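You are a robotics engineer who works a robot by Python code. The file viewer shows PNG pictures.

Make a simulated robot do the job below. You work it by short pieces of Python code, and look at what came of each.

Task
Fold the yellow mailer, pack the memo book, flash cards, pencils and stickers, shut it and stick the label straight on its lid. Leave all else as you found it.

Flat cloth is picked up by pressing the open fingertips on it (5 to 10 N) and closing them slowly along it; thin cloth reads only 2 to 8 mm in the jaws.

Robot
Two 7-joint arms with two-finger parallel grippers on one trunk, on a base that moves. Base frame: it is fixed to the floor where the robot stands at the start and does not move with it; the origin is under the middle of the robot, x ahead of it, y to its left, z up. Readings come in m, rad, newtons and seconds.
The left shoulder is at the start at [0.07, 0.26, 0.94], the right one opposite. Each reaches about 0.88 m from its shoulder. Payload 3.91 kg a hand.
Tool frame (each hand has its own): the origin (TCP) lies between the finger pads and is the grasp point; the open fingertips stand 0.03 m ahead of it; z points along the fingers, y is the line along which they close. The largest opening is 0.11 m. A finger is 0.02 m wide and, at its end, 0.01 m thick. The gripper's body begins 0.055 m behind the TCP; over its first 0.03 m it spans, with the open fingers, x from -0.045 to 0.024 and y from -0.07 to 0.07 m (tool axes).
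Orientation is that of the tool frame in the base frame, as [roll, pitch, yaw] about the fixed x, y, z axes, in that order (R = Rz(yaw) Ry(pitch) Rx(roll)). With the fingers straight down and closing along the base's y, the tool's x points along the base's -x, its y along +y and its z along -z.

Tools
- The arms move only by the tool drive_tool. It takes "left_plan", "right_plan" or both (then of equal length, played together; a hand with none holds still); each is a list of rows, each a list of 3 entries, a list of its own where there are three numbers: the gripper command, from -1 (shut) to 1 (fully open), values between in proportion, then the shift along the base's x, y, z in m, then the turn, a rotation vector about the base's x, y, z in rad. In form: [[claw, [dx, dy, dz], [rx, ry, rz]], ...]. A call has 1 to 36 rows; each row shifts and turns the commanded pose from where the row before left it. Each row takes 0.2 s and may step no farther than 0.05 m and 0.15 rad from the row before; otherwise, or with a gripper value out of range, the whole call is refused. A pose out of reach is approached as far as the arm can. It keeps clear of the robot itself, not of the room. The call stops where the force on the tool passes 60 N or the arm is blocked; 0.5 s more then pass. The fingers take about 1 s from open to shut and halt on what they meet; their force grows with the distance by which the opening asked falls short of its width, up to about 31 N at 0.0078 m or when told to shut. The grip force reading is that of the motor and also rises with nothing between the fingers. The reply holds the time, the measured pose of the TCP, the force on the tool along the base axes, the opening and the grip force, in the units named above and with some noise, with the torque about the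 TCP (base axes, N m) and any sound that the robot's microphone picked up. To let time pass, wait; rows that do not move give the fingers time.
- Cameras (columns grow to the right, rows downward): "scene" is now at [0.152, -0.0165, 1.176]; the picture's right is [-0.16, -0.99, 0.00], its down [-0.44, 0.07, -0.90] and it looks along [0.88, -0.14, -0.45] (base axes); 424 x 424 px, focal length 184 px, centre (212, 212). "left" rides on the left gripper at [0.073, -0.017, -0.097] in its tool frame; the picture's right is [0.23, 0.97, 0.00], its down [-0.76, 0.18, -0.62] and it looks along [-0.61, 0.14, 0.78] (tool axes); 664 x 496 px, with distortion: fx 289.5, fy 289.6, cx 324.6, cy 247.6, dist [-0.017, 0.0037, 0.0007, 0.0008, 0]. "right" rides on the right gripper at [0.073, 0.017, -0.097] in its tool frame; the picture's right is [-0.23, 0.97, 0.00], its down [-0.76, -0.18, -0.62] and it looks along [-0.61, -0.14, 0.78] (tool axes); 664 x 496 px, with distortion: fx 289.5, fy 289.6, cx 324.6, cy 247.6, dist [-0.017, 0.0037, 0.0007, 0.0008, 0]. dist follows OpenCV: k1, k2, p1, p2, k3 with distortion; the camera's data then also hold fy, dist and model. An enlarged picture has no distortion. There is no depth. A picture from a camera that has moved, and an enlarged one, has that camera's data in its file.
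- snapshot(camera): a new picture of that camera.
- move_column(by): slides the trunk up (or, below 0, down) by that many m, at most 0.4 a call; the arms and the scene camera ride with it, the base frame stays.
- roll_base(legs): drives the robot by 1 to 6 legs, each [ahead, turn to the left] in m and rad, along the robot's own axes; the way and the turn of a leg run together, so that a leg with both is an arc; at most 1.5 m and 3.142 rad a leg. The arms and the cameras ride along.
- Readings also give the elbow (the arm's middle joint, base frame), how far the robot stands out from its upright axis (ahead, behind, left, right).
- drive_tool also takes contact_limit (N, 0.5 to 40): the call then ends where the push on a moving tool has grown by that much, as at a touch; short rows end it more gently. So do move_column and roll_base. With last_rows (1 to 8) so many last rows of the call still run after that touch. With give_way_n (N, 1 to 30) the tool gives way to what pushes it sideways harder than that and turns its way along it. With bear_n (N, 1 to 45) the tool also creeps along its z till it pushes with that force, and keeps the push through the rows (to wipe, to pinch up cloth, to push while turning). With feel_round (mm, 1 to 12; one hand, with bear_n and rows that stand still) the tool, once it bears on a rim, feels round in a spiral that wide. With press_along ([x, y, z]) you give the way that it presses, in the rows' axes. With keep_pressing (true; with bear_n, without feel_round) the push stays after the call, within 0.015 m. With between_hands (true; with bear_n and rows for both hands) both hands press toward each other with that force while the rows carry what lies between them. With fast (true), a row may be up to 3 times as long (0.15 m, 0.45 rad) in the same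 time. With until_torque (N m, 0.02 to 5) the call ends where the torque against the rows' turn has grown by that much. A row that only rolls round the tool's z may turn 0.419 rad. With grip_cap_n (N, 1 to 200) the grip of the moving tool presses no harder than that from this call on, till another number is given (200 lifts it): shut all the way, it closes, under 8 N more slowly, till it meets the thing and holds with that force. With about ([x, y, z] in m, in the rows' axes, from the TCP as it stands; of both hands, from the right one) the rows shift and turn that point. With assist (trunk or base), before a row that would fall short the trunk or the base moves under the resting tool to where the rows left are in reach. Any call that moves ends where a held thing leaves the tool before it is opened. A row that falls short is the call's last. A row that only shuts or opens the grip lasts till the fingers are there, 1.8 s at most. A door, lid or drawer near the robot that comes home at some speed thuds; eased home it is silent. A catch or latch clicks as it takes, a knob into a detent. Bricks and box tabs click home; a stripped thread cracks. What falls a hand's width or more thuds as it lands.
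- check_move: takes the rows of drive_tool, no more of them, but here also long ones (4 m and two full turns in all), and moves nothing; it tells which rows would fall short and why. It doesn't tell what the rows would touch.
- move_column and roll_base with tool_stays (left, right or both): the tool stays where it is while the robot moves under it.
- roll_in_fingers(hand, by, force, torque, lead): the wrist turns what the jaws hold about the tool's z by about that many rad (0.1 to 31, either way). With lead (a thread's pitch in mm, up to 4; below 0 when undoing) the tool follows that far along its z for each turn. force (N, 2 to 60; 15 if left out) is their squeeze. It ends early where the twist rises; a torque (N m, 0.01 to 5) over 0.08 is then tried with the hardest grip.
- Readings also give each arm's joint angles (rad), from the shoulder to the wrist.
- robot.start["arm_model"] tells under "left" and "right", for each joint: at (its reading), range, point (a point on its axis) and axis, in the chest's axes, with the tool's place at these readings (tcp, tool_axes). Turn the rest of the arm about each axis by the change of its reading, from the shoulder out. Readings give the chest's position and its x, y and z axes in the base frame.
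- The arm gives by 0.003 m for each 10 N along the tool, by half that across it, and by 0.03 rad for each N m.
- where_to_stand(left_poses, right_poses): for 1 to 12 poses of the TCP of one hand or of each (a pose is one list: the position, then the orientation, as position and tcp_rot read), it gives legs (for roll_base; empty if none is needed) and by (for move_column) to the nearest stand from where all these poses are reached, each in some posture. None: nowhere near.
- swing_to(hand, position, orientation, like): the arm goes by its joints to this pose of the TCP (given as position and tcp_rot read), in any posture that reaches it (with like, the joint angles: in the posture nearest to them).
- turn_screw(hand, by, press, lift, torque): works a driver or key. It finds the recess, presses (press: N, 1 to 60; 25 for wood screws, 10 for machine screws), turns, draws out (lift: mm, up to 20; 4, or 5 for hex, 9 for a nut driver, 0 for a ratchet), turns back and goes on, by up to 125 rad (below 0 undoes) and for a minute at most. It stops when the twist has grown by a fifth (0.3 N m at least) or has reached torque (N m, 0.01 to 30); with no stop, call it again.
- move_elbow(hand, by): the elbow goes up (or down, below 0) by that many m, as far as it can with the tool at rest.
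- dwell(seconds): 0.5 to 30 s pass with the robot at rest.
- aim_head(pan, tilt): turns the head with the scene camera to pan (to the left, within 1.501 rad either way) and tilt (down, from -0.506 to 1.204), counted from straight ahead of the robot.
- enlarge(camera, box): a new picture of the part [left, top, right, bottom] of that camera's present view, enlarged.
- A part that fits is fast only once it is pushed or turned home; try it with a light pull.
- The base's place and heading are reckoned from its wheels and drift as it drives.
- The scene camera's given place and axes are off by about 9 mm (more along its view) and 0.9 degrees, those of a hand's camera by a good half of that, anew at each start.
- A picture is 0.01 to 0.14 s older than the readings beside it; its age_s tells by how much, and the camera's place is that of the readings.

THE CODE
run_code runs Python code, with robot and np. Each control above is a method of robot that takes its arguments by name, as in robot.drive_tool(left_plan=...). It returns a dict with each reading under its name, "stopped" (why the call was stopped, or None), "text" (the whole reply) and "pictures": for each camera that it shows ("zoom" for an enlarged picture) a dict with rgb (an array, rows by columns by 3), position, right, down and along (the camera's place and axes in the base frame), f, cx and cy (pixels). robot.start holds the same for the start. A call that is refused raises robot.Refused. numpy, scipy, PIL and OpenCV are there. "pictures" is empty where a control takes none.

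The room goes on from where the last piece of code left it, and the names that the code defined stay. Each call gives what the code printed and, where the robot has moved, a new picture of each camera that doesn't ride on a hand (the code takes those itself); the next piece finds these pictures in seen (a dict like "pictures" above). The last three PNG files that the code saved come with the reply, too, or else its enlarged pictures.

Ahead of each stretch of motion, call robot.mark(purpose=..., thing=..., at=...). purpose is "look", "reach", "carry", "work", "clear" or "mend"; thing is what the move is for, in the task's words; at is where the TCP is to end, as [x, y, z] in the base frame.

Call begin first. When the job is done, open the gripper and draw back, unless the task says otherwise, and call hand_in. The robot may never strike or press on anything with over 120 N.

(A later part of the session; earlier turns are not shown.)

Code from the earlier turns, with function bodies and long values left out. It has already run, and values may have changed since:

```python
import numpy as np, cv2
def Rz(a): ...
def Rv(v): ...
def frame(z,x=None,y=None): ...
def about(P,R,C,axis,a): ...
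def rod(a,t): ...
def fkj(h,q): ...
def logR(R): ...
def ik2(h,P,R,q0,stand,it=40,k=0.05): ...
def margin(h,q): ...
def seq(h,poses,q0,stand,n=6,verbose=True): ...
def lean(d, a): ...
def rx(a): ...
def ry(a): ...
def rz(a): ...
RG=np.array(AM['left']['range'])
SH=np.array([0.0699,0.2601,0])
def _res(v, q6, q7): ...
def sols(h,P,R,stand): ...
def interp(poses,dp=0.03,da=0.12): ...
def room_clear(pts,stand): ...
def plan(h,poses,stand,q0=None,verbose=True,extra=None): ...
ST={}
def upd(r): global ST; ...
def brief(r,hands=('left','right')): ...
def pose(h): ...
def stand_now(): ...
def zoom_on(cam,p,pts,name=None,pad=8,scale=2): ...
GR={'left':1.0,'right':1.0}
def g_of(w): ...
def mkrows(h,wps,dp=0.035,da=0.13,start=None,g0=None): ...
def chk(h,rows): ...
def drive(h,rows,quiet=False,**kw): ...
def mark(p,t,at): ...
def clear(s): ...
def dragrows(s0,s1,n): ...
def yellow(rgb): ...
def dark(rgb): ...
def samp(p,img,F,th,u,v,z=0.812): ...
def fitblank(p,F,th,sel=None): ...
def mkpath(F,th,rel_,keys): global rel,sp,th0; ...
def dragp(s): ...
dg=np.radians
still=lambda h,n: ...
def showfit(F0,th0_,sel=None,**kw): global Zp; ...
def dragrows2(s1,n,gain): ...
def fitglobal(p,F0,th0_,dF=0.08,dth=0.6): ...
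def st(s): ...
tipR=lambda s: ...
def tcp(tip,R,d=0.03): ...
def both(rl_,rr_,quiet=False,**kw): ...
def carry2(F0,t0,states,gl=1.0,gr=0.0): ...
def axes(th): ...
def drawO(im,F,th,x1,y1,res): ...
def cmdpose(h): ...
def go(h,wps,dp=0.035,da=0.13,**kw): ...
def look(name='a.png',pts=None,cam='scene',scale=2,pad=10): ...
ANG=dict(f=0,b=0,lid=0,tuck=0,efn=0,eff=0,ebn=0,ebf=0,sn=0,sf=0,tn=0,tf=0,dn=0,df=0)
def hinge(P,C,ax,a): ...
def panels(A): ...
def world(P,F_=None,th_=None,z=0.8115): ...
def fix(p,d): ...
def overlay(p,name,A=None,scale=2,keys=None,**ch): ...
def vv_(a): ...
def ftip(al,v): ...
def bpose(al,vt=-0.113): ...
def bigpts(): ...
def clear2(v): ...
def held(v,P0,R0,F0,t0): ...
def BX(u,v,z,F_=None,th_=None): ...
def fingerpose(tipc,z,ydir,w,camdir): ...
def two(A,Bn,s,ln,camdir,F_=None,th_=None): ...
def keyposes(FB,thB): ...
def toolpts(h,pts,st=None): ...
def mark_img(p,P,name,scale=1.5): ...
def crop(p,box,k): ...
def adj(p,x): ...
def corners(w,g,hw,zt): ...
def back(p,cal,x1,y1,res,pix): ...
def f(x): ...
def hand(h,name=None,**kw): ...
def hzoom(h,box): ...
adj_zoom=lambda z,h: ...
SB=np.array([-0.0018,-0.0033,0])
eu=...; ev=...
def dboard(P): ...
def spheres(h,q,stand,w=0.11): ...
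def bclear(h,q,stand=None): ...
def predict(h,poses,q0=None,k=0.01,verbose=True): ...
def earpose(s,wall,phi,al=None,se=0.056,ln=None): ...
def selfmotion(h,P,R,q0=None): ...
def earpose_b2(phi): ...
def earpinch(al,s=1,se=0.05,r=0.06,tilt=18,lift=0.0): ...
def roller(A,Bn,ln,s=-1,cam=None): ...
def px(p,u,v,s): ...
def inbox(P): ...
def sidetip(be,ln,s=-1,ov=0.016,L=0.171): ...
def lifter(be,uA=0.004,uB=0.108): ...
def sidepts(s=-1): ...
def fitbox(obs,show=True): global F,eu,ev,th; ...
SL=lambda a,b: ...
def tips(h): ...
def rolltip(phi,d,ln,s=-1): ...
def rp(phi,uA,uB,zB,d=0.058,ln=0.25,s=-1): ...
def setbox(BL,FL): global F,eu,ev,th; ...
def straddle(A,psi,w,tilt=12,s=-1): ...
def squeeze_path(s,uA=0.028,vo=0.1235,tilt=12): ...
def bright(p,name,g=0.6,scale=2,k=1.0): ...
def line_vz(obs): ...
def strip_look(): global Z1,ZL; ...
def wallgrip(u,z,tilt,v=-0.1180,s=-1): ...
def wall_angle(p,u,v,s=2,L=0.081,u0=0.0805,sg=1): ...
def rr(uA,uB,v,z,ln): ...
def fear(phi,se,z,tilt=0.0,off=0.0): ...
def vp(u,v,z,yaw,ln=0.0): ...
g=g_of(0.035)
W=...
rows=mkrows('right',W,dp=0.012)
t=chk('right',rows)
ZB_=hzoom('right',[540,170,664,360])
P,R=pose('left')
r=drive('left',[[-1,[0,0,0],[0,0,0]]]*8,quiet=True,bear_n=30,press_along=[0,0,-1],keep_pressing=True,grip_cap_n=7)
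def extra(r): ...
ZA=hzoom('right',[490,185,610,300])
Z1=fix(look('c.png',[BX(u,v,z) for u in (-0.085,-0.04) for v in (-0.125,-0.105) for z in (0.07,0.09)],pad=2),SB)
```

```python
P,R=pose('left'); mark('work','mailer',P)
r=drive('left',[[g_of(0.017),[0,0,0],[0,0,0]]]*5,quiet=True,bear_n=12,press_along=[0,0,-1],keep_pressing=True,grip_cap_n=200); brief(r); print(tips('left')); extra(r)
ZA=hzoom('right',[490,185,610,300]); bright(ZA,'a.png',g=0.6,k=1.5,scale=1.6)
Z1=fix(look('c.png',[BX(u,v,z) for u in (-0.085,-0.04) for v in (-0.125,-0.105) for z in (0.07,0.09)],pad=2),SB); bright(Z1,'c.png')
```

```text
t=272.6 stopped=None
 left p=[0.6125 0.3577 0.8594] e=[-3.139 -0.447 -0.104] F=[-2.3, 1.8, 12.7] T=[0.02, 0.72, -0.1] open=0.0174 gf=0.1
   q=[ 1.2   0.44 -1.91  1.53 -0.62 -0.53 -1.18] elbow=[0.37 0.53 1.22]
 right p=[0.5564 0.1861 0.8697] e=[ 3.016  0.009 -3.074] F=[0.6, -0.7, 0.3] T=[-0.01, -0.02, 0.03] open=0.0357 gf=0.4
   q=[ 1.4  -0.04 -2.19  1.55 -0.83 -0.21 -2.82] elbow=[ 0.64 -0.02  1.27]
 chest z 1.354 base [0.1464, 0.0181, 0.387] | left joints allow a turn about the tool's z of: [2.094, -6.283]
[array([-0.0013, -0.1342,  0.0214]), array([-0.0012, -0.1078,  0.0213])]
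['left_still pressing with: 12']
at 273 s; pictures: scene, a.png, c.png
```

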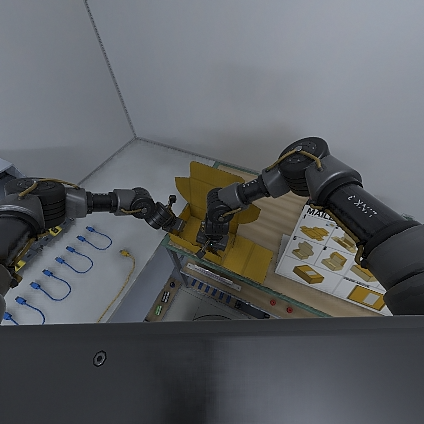

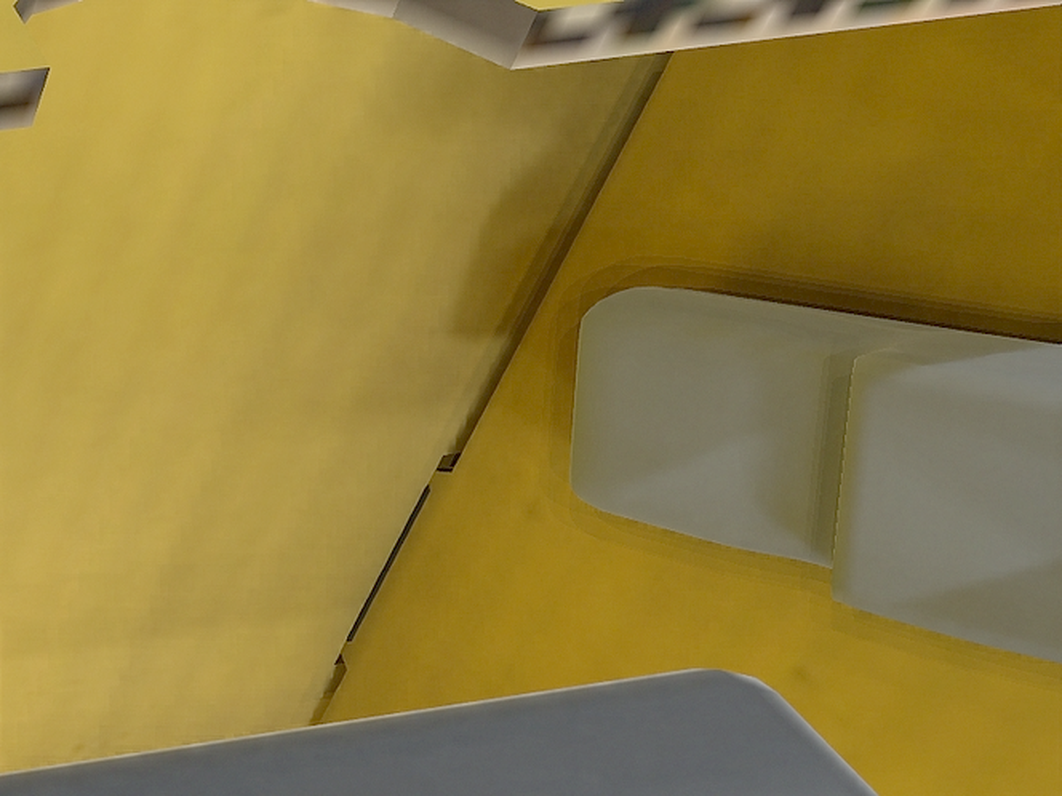

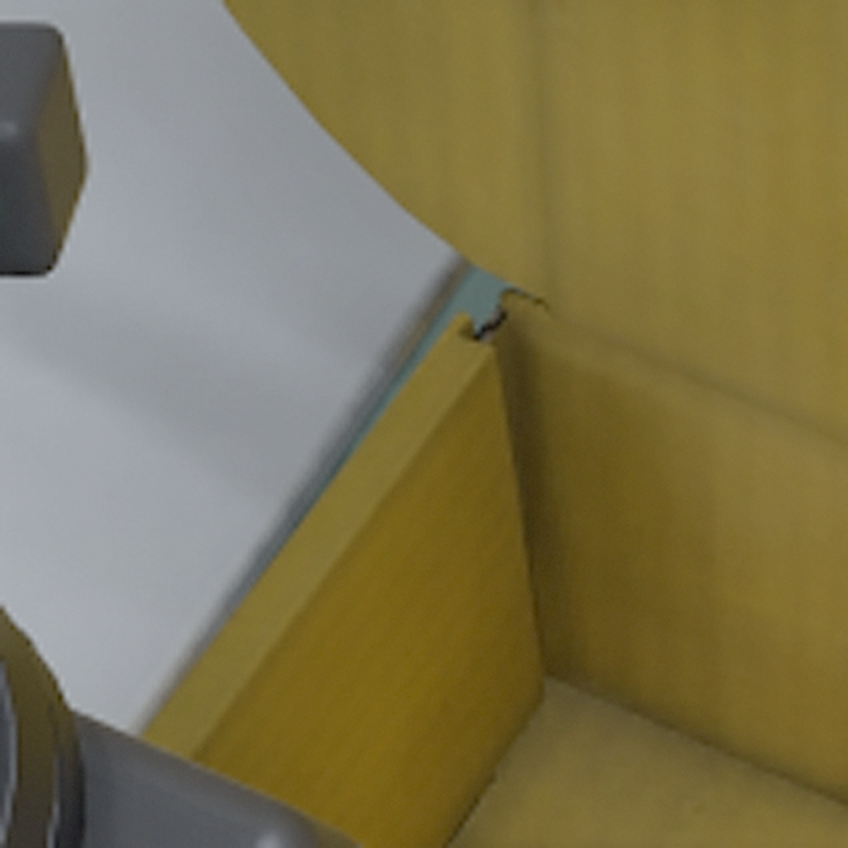

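```python
P,R=pose('left'); mark('clear','mailer',P+[0,0,0.005])
r=drive('left',[[GR['left'],[0,0,0.002],[0,0,0]]]*4+still('left',2),quiet=True); brief(r); print(tips('left')); extra(r)
ZA=hzoom('right',[490,185,610,300]); bright(ZA,'a.png',g=0.6,k=1.5,scale=1.6)
Z1=fix(look('c.png',[BX(u,v,z) for u in (-0.085,-0.04) for v in (-0.125,-0.105) for z in (0.07,0.09)],pad=2),SB); bright(Z1,'c.png')
```

```text
t=274.7 stopped=None
 left p=[0.6129 0.3573 0.8622] e=[ 3.139 -0.456 -0.095] F=[0.7, 0.3, -0.1] T=[-0.04, 0.0, 0.01] open=0.0174 gf=0.0
   q=[ 1.2   0.45 -1.91  1.55 -0.62 -0.55 -1.17] elbow=[0.37 0.54 1.22]
 right p=[0.5558 0.1858 0.8694] e=[ 3.017  0.008 -3.077] F=[0.6, 0.2, 0.9] T=[-0.02, -0.07, 0.0] open=0.0357 gf=0.4
   q=[ 1.4  -0.04 -2.19  1.55 -0.83 -0.21 -2.82] elbow=[ 0.64 -0.02  1.27]
 chest z 1.354 base [0.1464, 0.0181, 0.387] | left joints allow a turn about the tool's z of: [2.094, -6.283]
[array([-0.0018, -0.1338,  0.0242]), array([-0.002 , -0.1074,  0.0243])]
[]
at 275 s; pictures: scene, a.png, c.png
```

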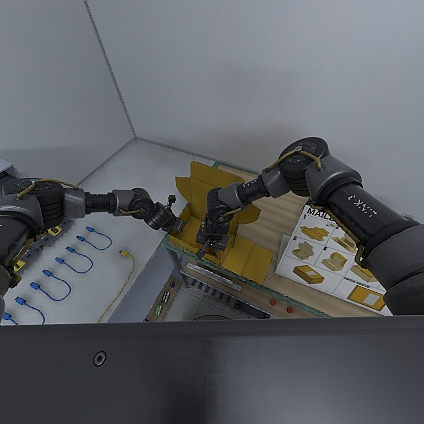

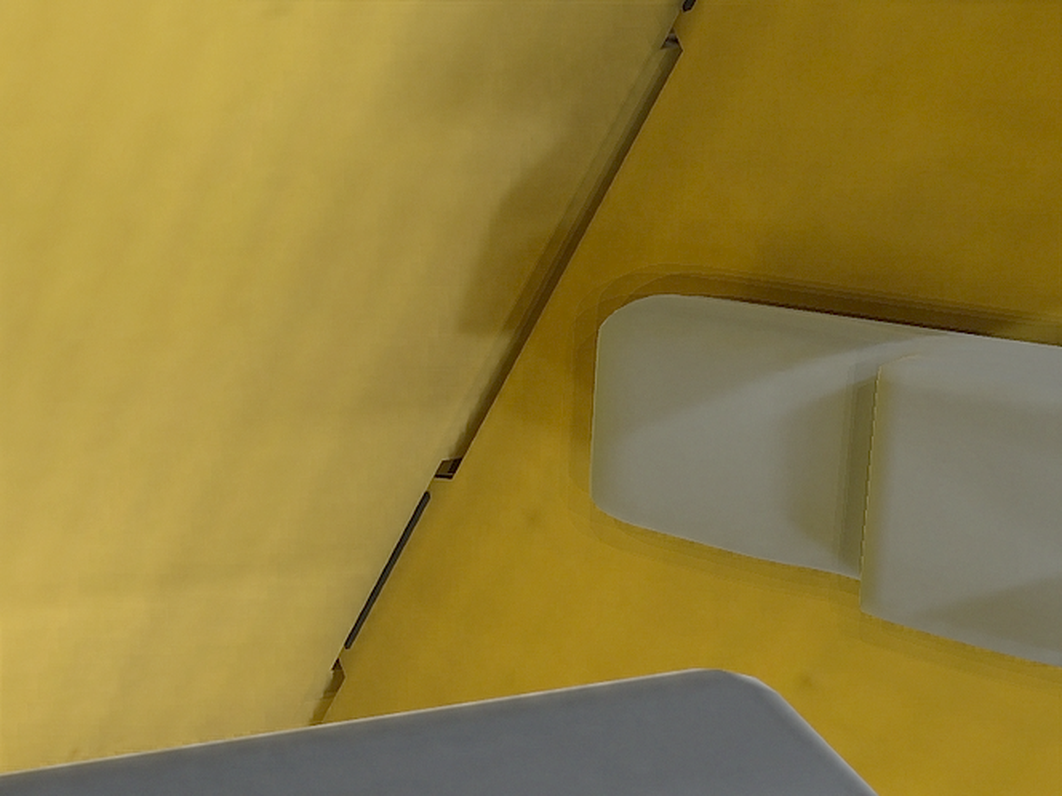

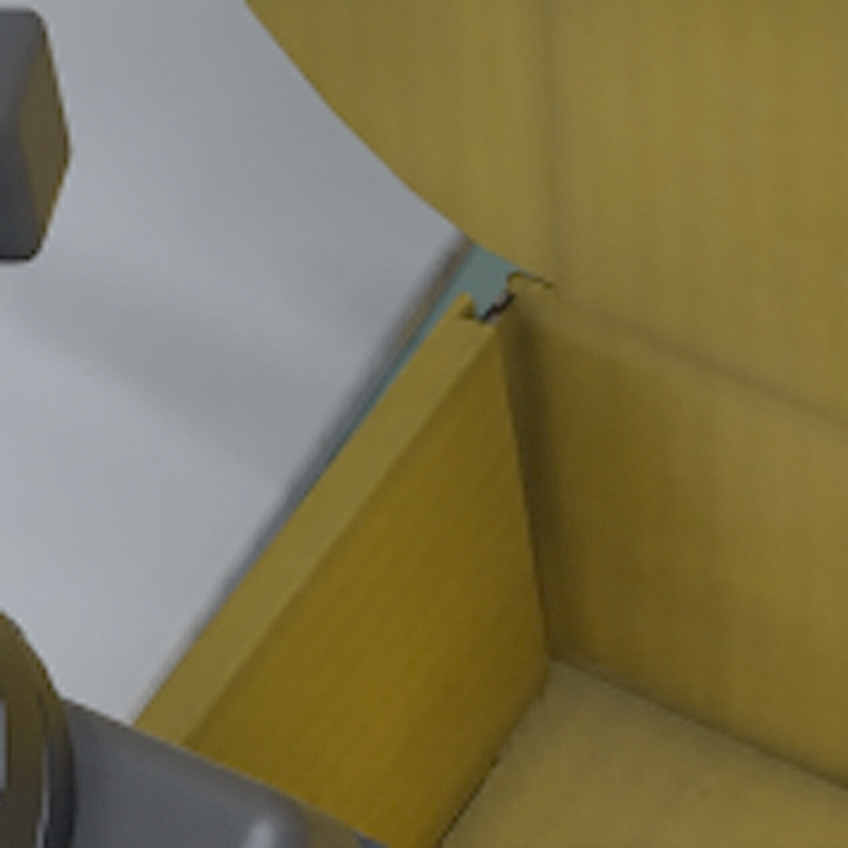

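```python
ZL=hzoom('left',[290,0,490,150]); bright(ZL,'b.png',g=0.7,k=1.6)
Z2=fix(look('a.png',[BX(u,v,z) for u in (-0.12,0.11) for v in (-0.14,0.16) for z in (0,0.09)],pad=3),SB); bright(Z2,'a.png')
ZA=hzoom('right',[510,235,560,285]); bright(ZA,'c.png',g=0.6,k=1.5,scale=1.6)
```

```text
at 275 s; pictures: b.png, a.png, c.png
```

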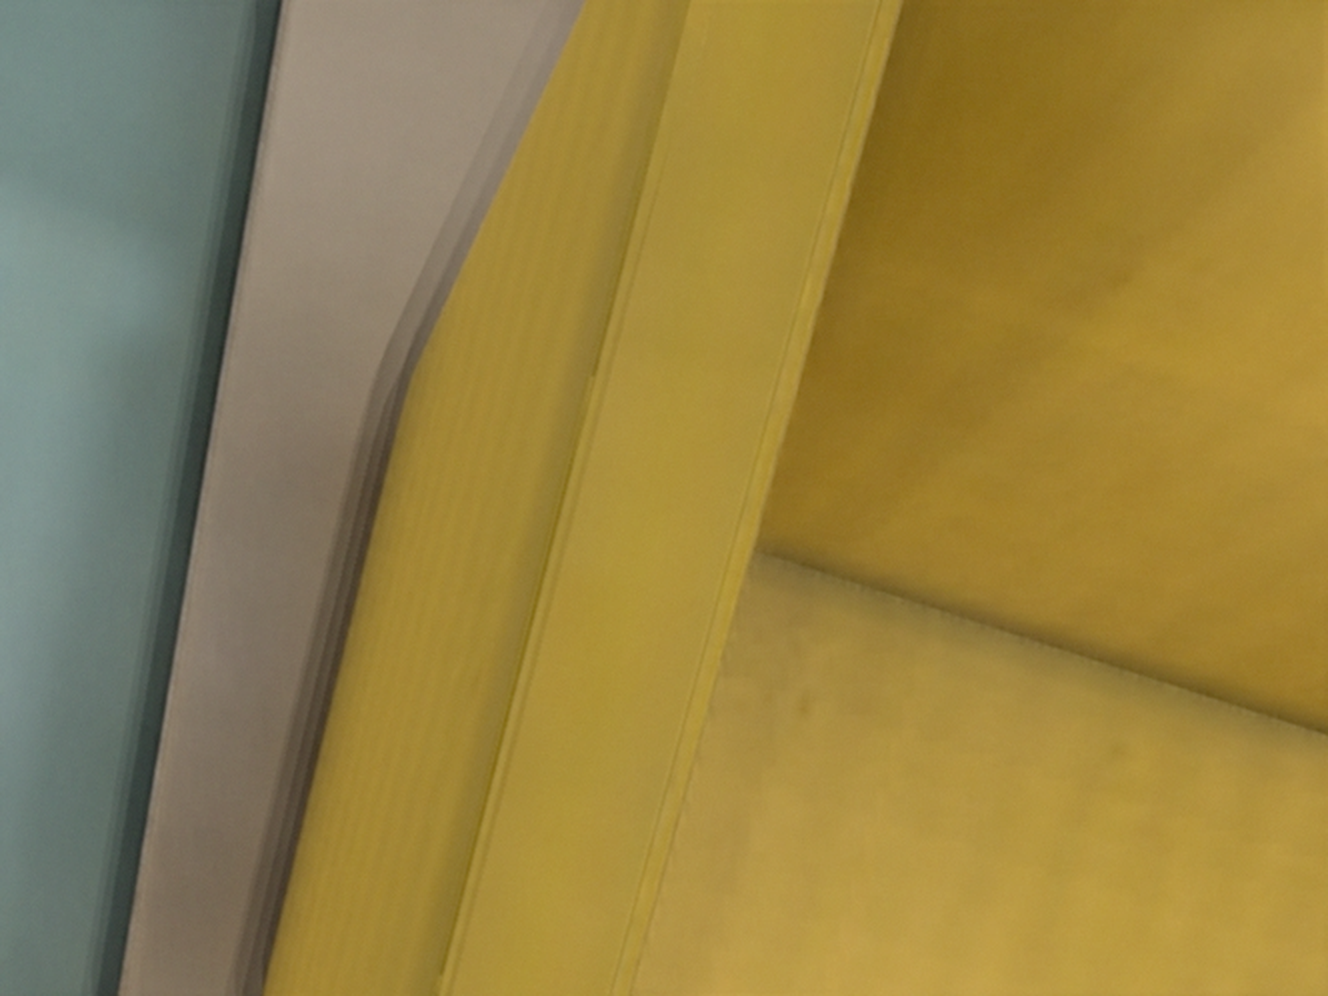

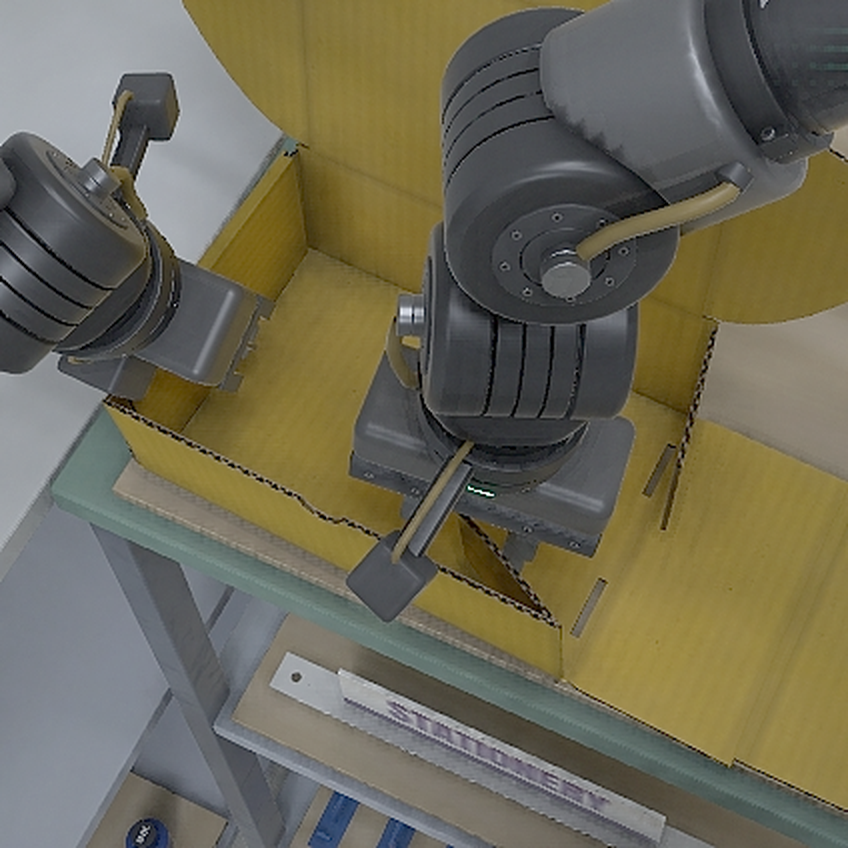

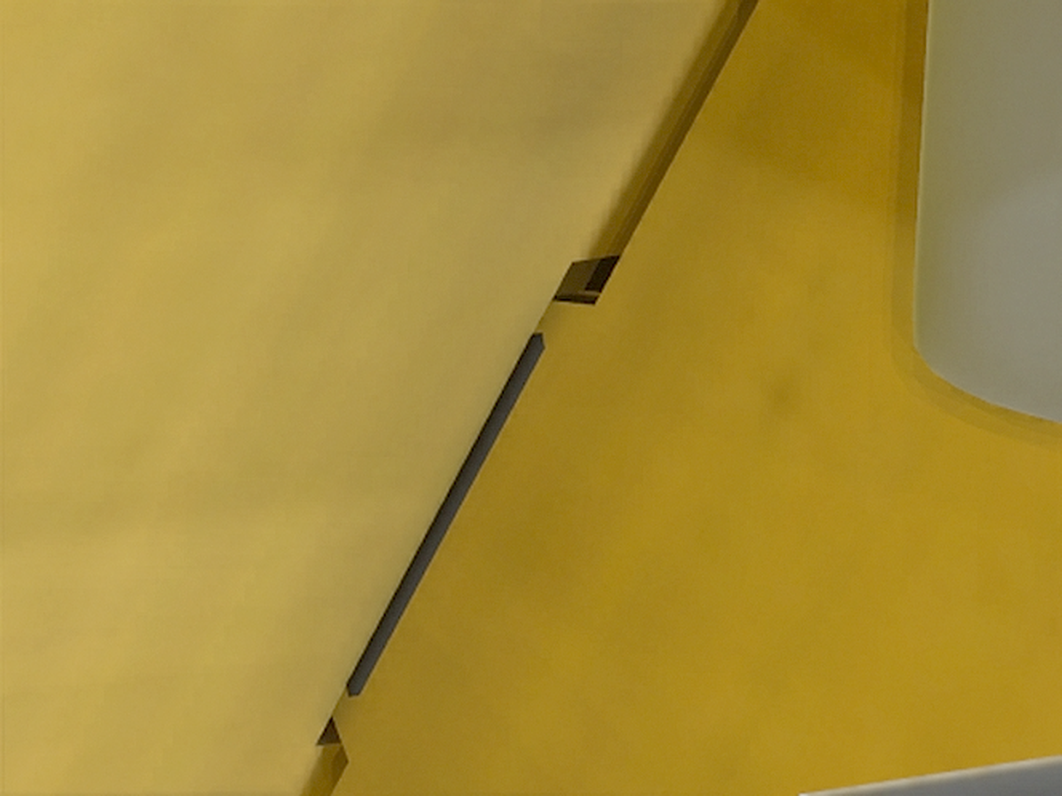

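```python
outer=line_vz([px(Z1,400,385,2),px(Z1,240,587,2),px(ZL,680,30,2),px(ZL,628,250,2)])
inner=line_vz([px(Z1,445,400,2),px(Z1,290,612,2),px(ZL,896,30,2),px(ZL,836,250,2)])
print(np.round(outer,4),np.round(inner,4),np.round(inner-outer,4))
print('front',wall_angle(Z2,180,436),wall_angle(Z2,500,597),'back',wall_angle(Z2,715,320,sg=-1))
ANG.update(f=82,b=84,eff=150); overlay(Z2,'a.png')
```

```text
[-0.124  0.074] [-0.1148  0.0771] [0.0092 0.0031]
front 87.75 86.0 back 85.25
at 275 s; pictures: a.png
```

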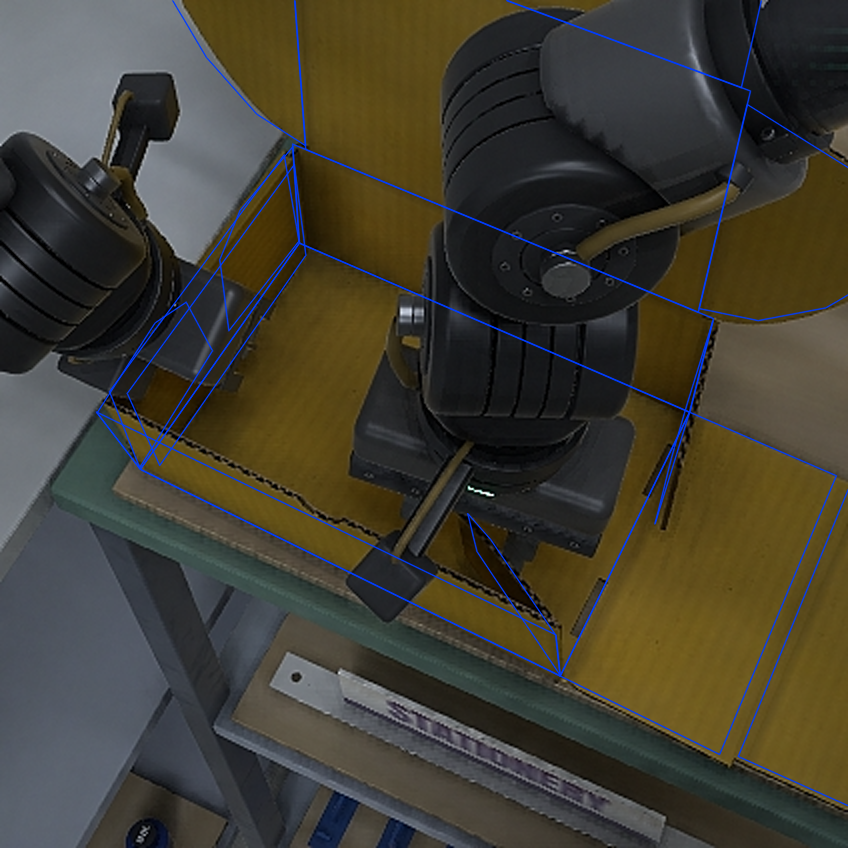

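```python
def rhand(u,v,z,ln,tilt,w=0.0):
    """right hand, jaws along v, camera toward the robot; (u,v,z) is the point midway between the fingertips"""
    Rr=Rv(ev*dg(tilt))@frame(lean(-ev,ln),x=eu); return tcp(BX(u,v,z),Rr),Rr,g_of(w)
def handpts(P,R,w=0.0):
    L=[[x,y,z] for x in (-0.024,0.024) for y in (-0.07,0.07) for z in (-0.055,-0.11)]+[[-0.047,y,z] for y in (-0.025,0.025) for z in (-0.06,-0.1)]+[[x,y,z] for x in (0.055,0.097) for y in (-0.04,0.04) for z in (-0.08,-0.12)]+[[x,y,0.03] for x in (-0.01,0.01) for y in (-w/2-0.01,w/2+0.01)]
    return P+np.array(L)@R.T
for u in (0.015,0.042):
  for tl in (10,20):
    P,R,g=rhand(u,0.305,0.009,0.55,tl); H=handpts(P,R); print(u,tl,np.round(R[:,2],2),'board %.3f'%dboard(H).min(),dboard(H).argmin(),'low %.4f'%(H[:,2].min()-0.809))
def lift2(be,u,tilt=15):
    ln=np.interp(be,[0,45,90],[0.55,0.55,0.25]); ov=np.interp(be,[8,45],[0.011,0.02]); v,z=sidetip(be,ln,1,ov=ov,L=0.173); return rhand(u,v+0.002,z,ln,tilt)
for be in (8,15,30,45,60,75,90): print(be,np.round(inbox(lift2(be,0.04)[0]+0.03*lift2(be,0.04)[1][:,2]),4))
P,R=pose('right')
WR=[(P+[0,0,0.075]-0.004*eu,R,None,3),rhand(0.045,0.17,0.12,0.3,10,0.01),rhand(0.042,0.30,0.07,0.55,15),rhand(0.042,0.315,0.02,0.55,15)]
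predict('right',WR+[lift2(be,0.04) for be in (10,30,60,90)])
```

```text
0.015 10 [ 0.2   0.51 -0.84] board 0.000 8 low 0.0041
0.015 20 [ 0.34  0.49 -0.8 ] board 0.011 0 low 0.0027
0.042 10 [ 0.2   0.51 -0.84] board 0.019 20 low 0.0041
0.042 20 [ 0.34  0.49 -0.8 ] board 0.019 20 low 0.0027
8 [0.04   0.2953 0.008 ]
15 [0.04   0.2904 0.0273]
30 [0.04   0.2716 0.066 ]
45 [0.04   0.2425 0.099 ]
60 [0.04   0.2091 0.1267]
75 [0.04   0.1714 0.144 ]
90 [0.04   0.1322 0.1505]
0 err 0.000 [ 1.4  -0.04 -2.19  1.55 -0.84 -0.21 -2.82] elbow [ 0.64 -0.02  1.27] board (0.116, 11)
1 err 0.000 [ 1.54 -0.   -2.1   1.71 -0.94 -0.16 -2.71] elbow [ 0.65 -0.03  1.33] board (0.163, 11)
2 err 0.000 [ 1.53  0.25 -2.19  2.25 -0.97 -0.74 -2.4 ] elbow [ 0.68 -0.12  1.32] board (0.121, 19)
3 err 0.206 [ 0.12  0.59 -0.17  2.49 -1.45 -0.74 -2.98] elbow [ 0.46 -0.36  1.04] board (0.084, 22)
4 err 0.272 [ 0.05  0.63  0.03  2.49 -1.45 -0.6  -2.98] elbow [ 0.44 -0.38  1.05] board (0.074, 22)
5 err 0.286 [ 0.07  0.59  0.03  2.49 -1.45 -0.62 -2.98] elbow [ 0.44 -0.37  1.04] board (0.074, 22)
6 err 0.229 [ 0.15  0.54 -0.13  2.49 -1.45 -0.75 -2.98] elbow [ 0.46 -0.34  1.04] board (0.086, 22)
7 err 0.000 [ 1.02  0.58 -1.58  2.4  -1.44 -1.02 -2.62] elbow [ 0.64 -0.26  1.18] board (0.033, 11)
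8 err 0.000 [ 1.46  0.15 -1.92  2.2  -1.41 -0.65 -2.19] elbow [ 0.67 -0.08  1.3 ] board (0.128, 11)
least board clearance (0.033, 11)
at 275 s; pictures: none, as the robot has not moved
```

```python
print(stand_now(), SH, RG.T)
def roll2(phi,u,tilt=15,d=0.058,vo=0.137):
    ln=np.interp(phi,[0,45,90],[0.25,0.12,0.0]); p=dg(phi)
    C=np.array([0.008*np.sin(p/2),0.081+0.008*np.cos(p/2)])+d*np.array([np.sin(p),np.cos(p)])+0.002*np.array([-np.cos(p),np.sin(p)])
    k=np.clip((np.cos(p+ln))/0.2,-1,1); a=np.array([np.cos(ln),np.sin(ln)])
    T=C-0.005*k*a+np.array([0,0.0025*np.sin(p)]); vi,zi=0.1205-T[0],T[1]
    w=max(0.0,(vo-vi)/np.cos(ln)-0.009) if phi>5 else 0.0
    h=(w+0.009)/2
    return rhand(u,vi+h*np.cos(ln),zi-h*np.sin(ln),ln,tilt,w)
PR=WR+[lift2(be,0.04) for be in (10,30,60,90)]+[roll2(ph,0.02) for ph in (30,60,90,115)]+[rhand(0.005,0.119,0.013,0,20)]
PRp=[p[:2] for p in PR]; Pl=pose('left')
res=[]
for hd in (0.387,0.2,0.0):
  for bx in (0.146,0.08,0.02):
    for by in (0.018,0.1):
      for dz in (0,0.06):
        s0=stand_now(); st=(bx,by,hd,s0[3]+dz)
        Q,pts=sols('left',*Pl,st); ml=np.minimum(Q-RG[:,0],RG[:,1]-Q).min(1).max() if len(Q) else -1
        m,qs=plan('right',PRp,st,verbose=False) if ml>0 else (-1,None)
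        res.append((round(min(m,ml),2),round(m,2),round(ml,2),hd,bx,by,dz,None if qs is None else np.round(qs[3],1)))
for x in sorted(res,key=lambda t:-t[0])[:14]: print(x)
```

```text
(0.1491, 0.0196, 0.387, 1.354) [0.0699 0.2601 0.    ] [[-1.1519 -0.4014 -2.5656  0.0349 -1.4661 -2.0071 -3.002 ]
 [ 2.9671  2.5656  2.5656  2.5133  1.4661  2.0071  3.002 ]]
(np.float64(0.12), np.float64(0.12), np.float64(0.8), 0.2, 0.02, 0.018, 0.06, array([ 0.5,  0.7, -1.2,  1.6, -0.5, -0.4,  2. ]))
(np.float64(0.11), np.float64(0.11), np.float64(0.36), 0.387, 0.02, 0.1, 0.06, array([ 0.4, -0.2,  1. ,  1.6,  1.3, -1.7, -1.8]))
(np.float64(0.11), np.float64(0.11), np.float64(0.74), 0.2, 0.02, 0.1, 0, array([ 0.3, -0.2,  0.5,  1.7,  1.2, -1.8, -1.4]))
(np.float64(0.11), np.float64(0.11), np.float64(0.68), 0.2, 0.02, 0.1, 0.06, array([ 0.5,  0.9, -1.2,  1.6, -0.5, -0.2,  1.9]))
(np.float64(0.1), np.float64(0.1), np.float64(0.77), 0.0, 0.02, 0.1, 0, array([ 0.8,  0.7, -1.3,  1.6, -0.7, -0.3,  2.1]))
(np.float64(0.09), np.float64(0.09), np.float64(0.9), 0.0, 0.02, 0.1, 0.06, array([ 0.8,  0.7, -1.5,  1.4, -0.5, -0.2,  2. ]))
(np.float64(0.07), np.float64(0.07), np.float64(0.57), 0.387, 0.02, 0.018, 0, array([ 0.2, -0.3,  0.5,  1.8,  1.3, -1.8, -1.4]))
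(np.float64(0.07), np.float64(0.07), np.float64(0.91), 0.0, 0.08, 0.1, 0.06, array([ 0.6,  0.7, -1.4,  1.6, -0.5, -0.3,  2. ]))
(np.float64(0.05), np.float64(0.05), np.float64(0.63), 0.0, 0.146, 0.1, 0, array([-0. , -0.2,  0.1,  1.9,  1.3, -1.9, -1.4]))
(np.float64(0.05), np.float64(0.05), np.float64(0.77), 0.0, 0.08, 0.1, 0, array([ 0.2, -0.3,  0.2,  1.7,  1.3, -1.8, -1.4]))
(np.float64(0.04), np.float64(0.04), np.float64(0.74), 0.2, 0.08, 0.1, 0, array([ 0.1, -0.3,  0.5,  1.9,  1.1, -1.9, -1.3]))
(np.float64(0.03), np.float64(0.03), np.float64(0.46), 0.387, 0.02, 0.1, 0, array([ 0.2, -0.3,  0.8,  1.8,  0.9, -1.9, -1.3]))
(np.float64(0.01), np.float64(0.01), np.float64(0.74), 0.387, 0.08, 0.018, 0, array([ 0. , -0.3,  0.4,  2. ,  1.4, -1.8, -1.4]))
(-0.9, -0.9, np.float64(0.84), 0.387, 0.146, 0.018, 0.06, array([ 0.1,  0.9, -1.2,  2. , -0. , -0.6,  1.9]))
at 275 s; pictures: none, as the robot has not moved
```

```python
def yawed(p,a): return (p[0],p[1]@Rz(dg(a)))+tuple(p[2:])
s0=stand_now()
for tl in (0,10,20):
  for yw in (0,45,90,135,180,270):
    out=[]
    for st in [(s0[0],s0[1],s0[2],s0[3]),(s0[0],s0[1],s0[2],s0[3]+0.07),(s0[0],s0[1],0.1,s0[3]),(s0[0],s0[1],0.1,s0[3]+0.07),(0.06,-0.015,0.387,s0[3]+0.05),(0.06,0,0.15,s0[3]+0.05)]:
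        P,R,_=yawed(lift2(9,0.042,tl),yw); Q,pts=sols('right',P,R,st)
        k=(Q[:,2]<-0.3) if len(Q) else []
        if len(Q)==0 or not k.any(): out.append('   --    '); continue
        Q=Q[k]; pts=pts[k]; m=np.minimum(np.minimum(Q-RG[:,0],RG[:,1]-Q).min(1),room_clear(pts,st)*8+0.05); j=m.argmax(); out.append('%.2f/%4.1f'%(m[j],Q[j,6]))
    print(tl,yw,'hb %.3f'%dboard(handpts(P,R)).min(),out)
```

```text
0 0 hb 0.009 ['0.47/ 2.3', '0.50/ 2.0', '0.50/ 2.4', '0.50/ 2.0', '0.50/ 2.1', '0.50/ 2.1']
0 45 hb 0.007 ['0.10/-2.9', '0.30/ 2.7', '0.20/-2.8', '0.36/ 2.6', '0.22/-2.8', '0.31/ 2.7']
0 90 hb 0.009 ['0.47/-2.4', '0.50/-2.5', '0.50/-2.4', '0.50/-2.5', '0.50/-2.5', '0.50/-2.5']
0 135 hb 0.006 ['0.47/-1.6', '0.50/-2.0', '0.50/-1.5', '0.50/-1.9', '0.50/-1.8', '0.50/-1.8']
0 180 hb 0.006 ['0.47/-0.9', '0.50/-1.2', '0.50/-0.8', '0.50/-1.1', '0.50/-1.0', '0.50/-1.0']
0 270 hb 0.009 ['0.47/ 0.7', '0.50/ 0.4', '0.50/ 0.8', '0.50/ 0.4', '0.50/ 0.6', '0.50/ 0.6']
10 0 hb 0.023 ['0.40/ 2.0', '0.65/ 1.7', '0.57/ 2.1', '0.72/ 1.8', '0.72/ 1.9', '0.72/ 2.0']
10 45 hb 0.022 ['0.25/ 2.8', '0.55/ 2.5', '0.25/ 2.8', '0.60/ 2.4', '0.40/ 2.6', '0.50/ 2.5']
10 90 hb 0.003 ['0.40/-2.6', '0.50/-2.5', '0.55/-2.5', '0.56/-2.4', '0.66/-2.3', '0.65/-2.4']
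10 135 hb 0.003 ['0.41/-1.9', '0.64/-2.3', '0.56/-1.8', '0.72/-2.2', '0.72/-2.0', '0.72/-1.9']
10 180 hb 0.007 ['0.40/-1.2', '0.65/-1.5', '0.57/-1.0', '0.72/-1.4', '0.72/-1.2', '0.72/-1.2']
10 270 hb 0.003 ['0.41/ 0.4', '0.64/ 0.1', '0.57/ 0.6', '0.72/ 0.2', '0.72/ 0.4', '0.72/ 0.4']
20 0 hb 0.030 ['0.38/ 1.9', '0.62/ 1.9', '0.53/ 1.5', '0.76/ 1.2', '0.72/ 1.5', '0.87/ 1.6']
20 45 hb 0.028 ['0.38/ 2.6', '0.62/ 2.1', '0.53/ 2.3', '0.76/ 2.1', '0.73/ 2.2', '0.76/ 2.2']
20 90 hb 0.018 ['0.18/-2.8', '0.25/-2.8', '0.43/-2.5', '0.39/-2.6', '0.50/-2.5', '0.54/-2.5']
20 135 hb 0.018 ['0.38/-2.4', '0.62/-2.0', '0.53/-2.4', '0.74/-2.2', '0.71/-2.2', '0.86/-2.1']
20 180 hb 0.014 ['0.38/-1.3', '0.62/-1.3', '0.53/-1.6', '0.75/-1.8', '0.72/-1.6', '0.87/-1.5']
20 270 hb 0.018 ['0.38/ 0.3', '0.62/ 0.3', '0.53/-0.1', '0.76/-0.3', '0.73/-0.1', '0.87/ 0.0']
at 275 s; pictures: none, as the robot has not moved
```

```python
Y=lambda p,a=180: yawed(p,a)
P,R=pose('right')
WR=[(P+[0,0,0.075]-0.004*eu,R,None,3),Y(rhand(0.05,0.12,0.125,0.2,5,0.015),70),Y(rhand(0.05,0.23,0.11,0.4,15),140),Y(rhand(0.052,0.30,0.06,0.55,22)),Y(rhand(0.052,0.314,0.022,0.55,22))]
WL2=[Y(lift2(be,u,22)) for be,u in ((9,0.05),(15,0.05),(30,0.048),(45,0.045),(60,0.04),(75,0.035),(90,0.03))]
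WR2=[Y(roll2(ph,u,tl)) for ph,u,tl in ((25,0.026,22),(50,0.022,22),(75,0.018,22),(95,0.015,22),(115,0.012,22))]
predict('right',WR+WL2+WR2+[Y(rhand(0.0,0.119,0.02,0,26))])
print([round(dboard(handpts(p[0],p[1])).min(),3) for p in WR+WL2])
rows=mkrows('right',WR,dp=0.035,da=0.145); chk('right',rows)
rows2=mkrows('right',WR+WL2+WR2,dp=0.5,da=1.5); print(robot.check_move(right_plan=rows2)['text'])
```

```text
0 err 0.000 [ 1.4  -0.04 -2.19  1.55 -0.84 -0.21 -2.82] elbow [ 0.64 -0.02  1.27] board (0.116, 11)
1 err 0.000 [ 1.54 -0.   -2.1   1.71 -0.94 -0.16 -2.71] elbow [ 0.65 -0.03  1.33] board (0.163, 11)
2 err 0.000 [ 1.48  0.18 -1.98  2.05 -1.14 -0.47 -1.2 ] elbow [ 0.67 -0.09  1.31] board (0.134, 11)
3 err 0.000 [ 1.31  0.49 -2.1   2.4  -1.06 -1.09 -0.13] elbow [ 0.68 -0.21  1.25] board (0.081, 11)
4 err 0.000 [ 0.21  1.01 -1.4   2.31  0.33 -0.92 -1.52] elbow [ 0.47 -0.46  1.13] board (0.061, 23)
5 err 0.000 [ 0.16  1.   -1.41  2.2   0.37 -0.8  -1.54] elbow [ 0.46 -0.46  1.13] board (0.044, 23)
6 err 0.000 [ 0.18  0.95 -1.41  2.15  0.34 -0.82 -1.52] elbow [ 0.47 -0.44  1.11] board (0.034, 23)
7 err 0.000 [ 0.2   0.95 -1.41  2.2   0.33 -0.87 -1.52] elbow [ 0.47 -0.44  1.12] board (0.042, 23)
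8 err 0.000 [ 0.27  0.95 -1.39  2.31  0.25 -1.   -1.46] elbow [ 0.49 -0.44  1.12] board (0.058, 23)
9 err 0.000 [ 0.45  0.91 -1.44  2.38  0.03 -1.15 -1.2 ] elbow [ 0.52 -0.41  1.12] board (0.068, 23)
10 err 0.000 [ 1.57  0.08 -2.55  2.41 -0.9  -1.24  0.97] elbow [ 0.67 -0.06  1.33] board (0.09, 23)
11 err 0.000 [ 1.69 -0.09 -2.46  2.35 -1.05 -0.96  1.22] elbow [ 0.64 -0.    1.37] board (0.121, 23)
12 err 0.000 [ 1.73 -0.13 -2.35  2.21 -1.07 -0.69  1.16] elbow [0.63 0.01 1.39] board (0.158, 23)
13 err 0.000 [ 1.71 -0.16 -2.32  2.11 -1.09 -0.57  1.11] elbow [0.62 0.02 1.39] board (0.17, 21)
14 err 0.000 [ 1.68 -0.19 -2.31  1.99 -1.11 -0.47  1.06] elbow [0.62 0.03 1.37] board (0.179, 21)
15 err 0.000 [ 1.63 -0.22 -2.32  1.87 -1.12 -0.4   1.  ] elbow [0.61 0.04 1.35] board (0.183, 21)
16 err 0.000 [ 1.58 -0.24 -2.33  1.77 -1.13 -0.37  0.95] elbow [0.61 0.04 1.34] board (0.186, 21)
17 err 0.000 [ 1.52 -0.23 -2.35  1.71 -1.12 -0.39  0.9 ] elbow [0.61 0.04 1.32] board (0.18, 21)
18 err 0.000 [ 1.4  -0.22 -2.42  1.64 -1.13 -0.53  0.89] elbow [0.6  0.03 1.27] board (0.146, 11)
least board clearance (0.034, 23)
[np.float64(0.209), np.float64(0.175), np.float64(0.074), np.float64(0.043), np.float64(0.021), np.float64(0.025), np.float64(0.033), np.float64(0.048), np.float64(0.059), np.float64(0.079), np.float64(0.111), np.float64(0.149)]
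check right 29 : every row is in reach
right hand would fall short: row 12 (row 12: joint 3 at its end (1 is at the shoulder); short by 0.009 m and 0.017 rad; another posture of the arm reaches the last pose; with assist the robot looks for a place from which the rows are in reach)
at 275 s; pictures: scene
```

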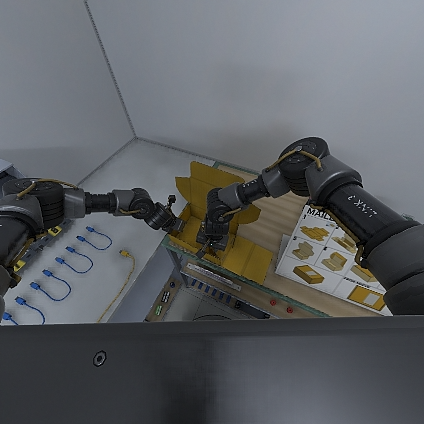

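```python
def pred(h,poses,stand,q0=None,k=0.01,verbose=True):
    q=np.array(ST[h+'_joint angles'] if q0 is None else q0); path,idx=interp([p[:2] for p in poses]); mn=(9,0); tot=0; err=0
    for i,(P,R) in enumerate(path):
        q1,ep,er,pts=ik2(h,P,R,q,stand,it=10 if i else 40,k=k); tot+=np.abs(q1-q).max() if i else 0; q=q1; c=bclear(h,q,stand); mn=min(mn,c); err=max(err,ep+0.1*er)
        if verbose and i in idx: print(idx.index(i),'err %.3f'%(ep+0.1*er),np.round(q,2),'elbow',np.round(pts[3],2),'board',c)
    print('least board clearance',mn,'joint path %.1f'%tot,'max err %.3f'%err); return q
def lift3(be,u,tilt,ln):
    ov=np.interp(be,[8,45],[0.011,0.02]); v,z=sidetip(be,ln,1,ov=ov,L=0.173); return Y(rhand(u,v+0.002,z,ln,tilt))
P,R=pose('right')
for dz in (0,0.07):
  for ln0,tl in ((0.45,14),):
    WR=[(P+[0,0,0.075]-0.004*eu,R,None,3),Y(rhand(0.05,0.12,0.125,0.1,0,0.015),70),Y(rhand(0.055,0.23,0.11,0.25,5),140),Y(rhand(0.06,0.30,0.06,ln0,tl)),Y(rhand(0.06,0.314,0.022,ln0,tl))]
    WL2=[lift3(*a) for a in ((9,0.06,tl,ln0),(15,0.06,tl,ln0),(30,0.056,10,0.38),(45,0.05,8,0.3),(60,0.044,8,0.25),(75,0.037,8,0.22),(90,0.03,10,0.25))]
    WR2=[Y(roll2(ph,u,t_)) for ph,u,t_ in ((25,0.026,12),(50,0.022,15),(75,0.018,18),(95,0.015,20),(115,0.012,22))]
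    st=(s0[0],s0[1],s0[2],s0[3]+dz); print(dz,[round(float(dboard(handpts(p[0],p[1])).min()),3) for p in WR+WL2])
    pred('right',[(P,R)]+WR+WL2+WR2,st)
```

```text
0 [0.209, 0.179, 0.073, 0.047, 0.028, 0.022, 0.03, 0.038, 0.045, 0.069, 0.102, 0.134]
0 err 0.000 [ 1.39 -0.04 -2.18  1.55 -0.85 -0.21 -2.83] elbow [ 0.64 -0.02  1.27] board (0.113, 11)
1 err 0.000 [ 1.54  0.   -2.09  1.71 -0.95 -0.16 -2.72] elbow [ 0.65 -0.03  1.33] board (0.161, 11)
2 err 0.000 [ 1.49  0.17 -1.94  1.96 -1.16 -0.28 -1.26] elbow [ 0.67 -0.09  1.31] board (0.137, 11)
3 err 0.000 [ 1.38  0.48 -2.03  2.33 -1.11 -0.72 -0.07] elbow [ 0.68 -0.2   1.27] board (0.082, 21)
4 err 0.000 [ 0.68  1.   -1.74  2.34 -0.15 -1.03 -0.83] elbow [ 0.56 -0.42  1.17] board (0.055, 23)
5 err 0.000 [ 0.54  1.01 -1.71  2.23  0.04 -0.93 -1.04] elbow [ 0.53 -0.43  1.16] board (0.037, 23)
6 err 0.000 [ 0.55  0.95 -1.71  2.19  0.02 -0.94 -1.01] elbow [ 0.54 -0.42  1.14] board (0.03, 23)
7 err 0.000 [ 0.58  0.96 -1.7   2.24 -0.05 -0.98 -0.95] elbow [ 0.54 -0.42  1.15] board (0.038, 23)
8 err 0.000 [ 0.95  0.83 -1.8   2.32 -0.77 -1.   -0.11] elbow [ 0.62 -0.35  1.19] board (0.045, 23)
9 err 0.000 [ 1.23  0.59 -1.92  2.36 -1.16 -0.86  0.51] elbow [ 0.67 -0.25  1.23] board (0.054, 23)
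10 err 0.000 [ 1.38  0.43 -1.94  2.34 -1.26 -0.71  0.75] elbow [ 0.68 -0.18  1.28] board (0.079, 23)
11 err 0.000 [ 1.47  0.32 -1.93  2.25 -1.27 -0.57  0.79] elbow [ 0.68 -0.14  1.31] board (0.111, 23)
12 err 0.000 [ 1.49  0.24 -1.92  2.16 -1.24 -0.56  0.77] elbow [ 0.68 -0.11  1.31] board (0.14, 11)
13 err 0.000 [ 1.5   0.14 -1.96  2.05 -1.28 -0.51  0.8 ] elbow [ 0.67 -0.08  1.32] board (0.142, 11)
14 err 0.000 [ 1.5   0.04 -2.    1.95 -1.31 -0.48  0.83] elbow [ 0.66 -0.04  1.31] board (0.145, 11)
15 err 0.000 [ 1.48 -0.05 -2.06  1.83 -1.33 -0.46  0.84] elbow [ 0.64 -0.01  1.3 ] board (0.146, 11)
16 err 0.000 [ 1.45 -0.11 -2.11  1.73 -1.33 -0.45  0.82] elbow [0.63 0.01 1.29] board (0.144, 11)
17 err 0.000 [ 1.41 -0.13 -2.15  1.68 -1.31 -0.5   0.82] elbow [0.62 0.01 1.28] board (0.136, 11)
least board clearance (0.03, 23) joint path 6.5 max err 0.000
0.07 [0.209, 0.179, 0.073, 0.047, 0.028, 0.022, 0.03, 0.038, 0.045, 0.069, 0.102, 0.134]
0 err 0.000 [ 1.25 -0.08 -2.26  1.34 -0.74 -0.2  -2.94] elbow [ 0.62 -0.01  1.29] board (0.141, 11)
1 err 0.000 [ 1.41 -0.03 -2.18  1.55 -0.85 -0.2  -2.82] elbow [ 0.64 -0.02  1.34] board (0.183, 11)
2 err 0.000 [ 1.3   0.18 -1.94  1.8  -1.13 -0.4  -1.44] elbow [ 0.66 -0.1   1.31] board (0.143, 11)
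3 err 0.000 [ 1.11  0.56 -1.9   2.14 -1.02 -0.81 -0.41] elbow [ 0.65 -0.24  1.26] board (0.082, 21)
4 err 0.000 [ 0.57  0.93 -1.8   2.12  0.12 -0.9  -1.05] elbow [ 0.54 -0.41  1.21] board (0.055, 23)
5 err 0.000 [ 0.51  0.91 -1.81  2.    0.2  -0.79 -1.11] elbow [ 0.53 -0.41  1.2 ] board (0.037, 23)
6 err 0.000 [ 0.51  0.86 -1.8   1.95  0.18 -0.8  -1.09] elbow [ 0.53 -0.39  1.18] board (0.03, 23)
7 err 0.000 [ 0.53  0.87 -1.79  2.01  0.15 -0.84 -1.07] elbow [ 0.53 -0.4   1.19] board (0.038, 23)
8 err 0.000 [ 0.7   0.84 -1.73  2.11 -0.37 -0.95 -0.6 ] elbow [ 0.57 -0.37  1.21] board (0.045, 23)
9 err 0.000 [ 0.91  0.69 -1.71  2.15 -0.95 -0.93  0.02] elbow [ 0.62 -0.3   1.23] board (0.054, 23)
10 err 0.000 [ 1.06  0.52 -1.74  2.15 -1.24 -0.84  0.39] elbow [ 0.65 -0.23  1.25] board (0.079, 23)
11 err 0.000 [ 1.16  0.38 -1.76  2.07 -1.32 -0.73  0.52] elbow [ 0.66 -0.18  1.27] board (0.107, 11)
12 err 0.000 [ 1.2   0.3  -1.77  1.99 -1.29 -0.73  0.51] elbow [ 0.66 -0.14  1.28] board (0.114, 11)
13 err 0.000 [ 1.22  0.2  -1.81  1.88 -1.33 -0.7   0.55] elbow [ 0.65 -0.11  1.29] board (0.118, 11)
14 err 0.000 [ 1.22  0.1  -1.87  1.76 -1.37 -0.68  0.6 ] elbow [ 0.64 -0.07  1.29] board (0.121, 11)
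15 err 0.000 [ 1.21  0.01 -1.93  1.63 -1.39 -0.67  0.6 ] elbow [ 0.63 -0.04  1.28] board (0.124, 11)
16 err 0.000 [ 1.19 -0.05 -1.97  1.51 -1.37 -0.66  0.58] elbow [ 0.61 -0.02  1.27] board (0.126, 11)
17 err 0.000 [ 1.15 -0.07 -2.02  1.45 -1.32 -0.7   0.55] elbow [ 0.61 -0.02  1.26] board (0.121, 11)
least board clearance (0.03, 23) joint path 6.3 max err 0.000
at 275 s; pictures: none, as the robot has not moved
```

```python
P,R=pose('right'); ln0,tl=0.45,16
WR=[(P+[0,0,0.075]-0.004*eu,R,None,3),Y(rhand(0.05,0.12,0.125,0.1,0,0.015),70),Y(rhand(0.052,0.235,0.115,0.25,6),140),Y(rhand(0.054,0.318,0.065,ln0,tl))]
rr_=mkrows('right',WR,dp=0.035,da=0.145)
PL0,RL0=pose('left'); PL0=PL0+[0,0,-0.0035]; CL=BX(0,-0.1255,-0.002)
PL1,RL1=about(PL0,RL0,CL,eu,dg(5.2)); gl=g_of(0.011)
n=len(rr_); rl_=mkrows('left',[(PL0,RL0,gl,3)]); rl_+=[[gl,[0,0,0],[0,0,0]]]*(n-3-7)+mkrows('left',[(PL1,RL1,gl,7)],start=(PL0,RL0),g0=gl)
t=both(rl_,rr_,check=True)
if 'short' not in t:
    mark('reach','mailer',WR[-1][0]); r=both(rl_,rr_); extra(r); print(tips('right'))
    ANG.update(f=86,b=85,eff=80,ebf=82); pr=hand('right','b.png')
    Z2=fix(look('a.png',[BX(u,v,z) for u in (-0.12,0.11) for v in (-0.14,0.34) for z in (0,0.09)],pad=3),SB); bright(Z2,'a.png')
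```

```text
check both 27 every row is in reach
t=277.1 stopped=stopped in row 10 (left hand): the held thing left the tool; the commanded pose is now the measured one
 left p=[0.6106 0.3575 0.8598] e=[ 3.135 -0.454 -0.1  ] F=[0.1, 0.6, 2.4] T=[-0.04, 0.18, -0.09] open=0.0116 gf=2.2
   q=[ 1.2   0.45 -1.91  1.55 -0.61 -0.53 -1.18] elbow=[0.37 0.54 1.22]
 right p=[0.5559 0.1511 0.9557] e=[ 3.04  -0.061  2.504] F=[-0.3, 0.7, -0.8] T=[0.0, -0.01, -0.02] open=0.0208 gf=0.2
   q=[ 1.51  0.1  -2.01  1.84 -1.06 -0.24 -1.98] elbow=[ 0.66 -0.06  1.32]
 chest z 1.354 base [0.1464, 0.0181, 0.387] | left joints allow a turn about the tool's z of: [2.094, -6.283] | right joints allow a turn about the tool's z of: [5.061, -1.047] | stopped in row 10 (left hand): the held thing left the tool; the commanded pose is now the measured one
['stopped in row 10 (left hand): the held thing left the tool; the commanded pose is now the measured one']
[array([0.0548, 0.0994, 0.1134]), array([0.0395, 0.074 , 0.1164])]
at 277 s; pictures: scene, b.png, a.png
```

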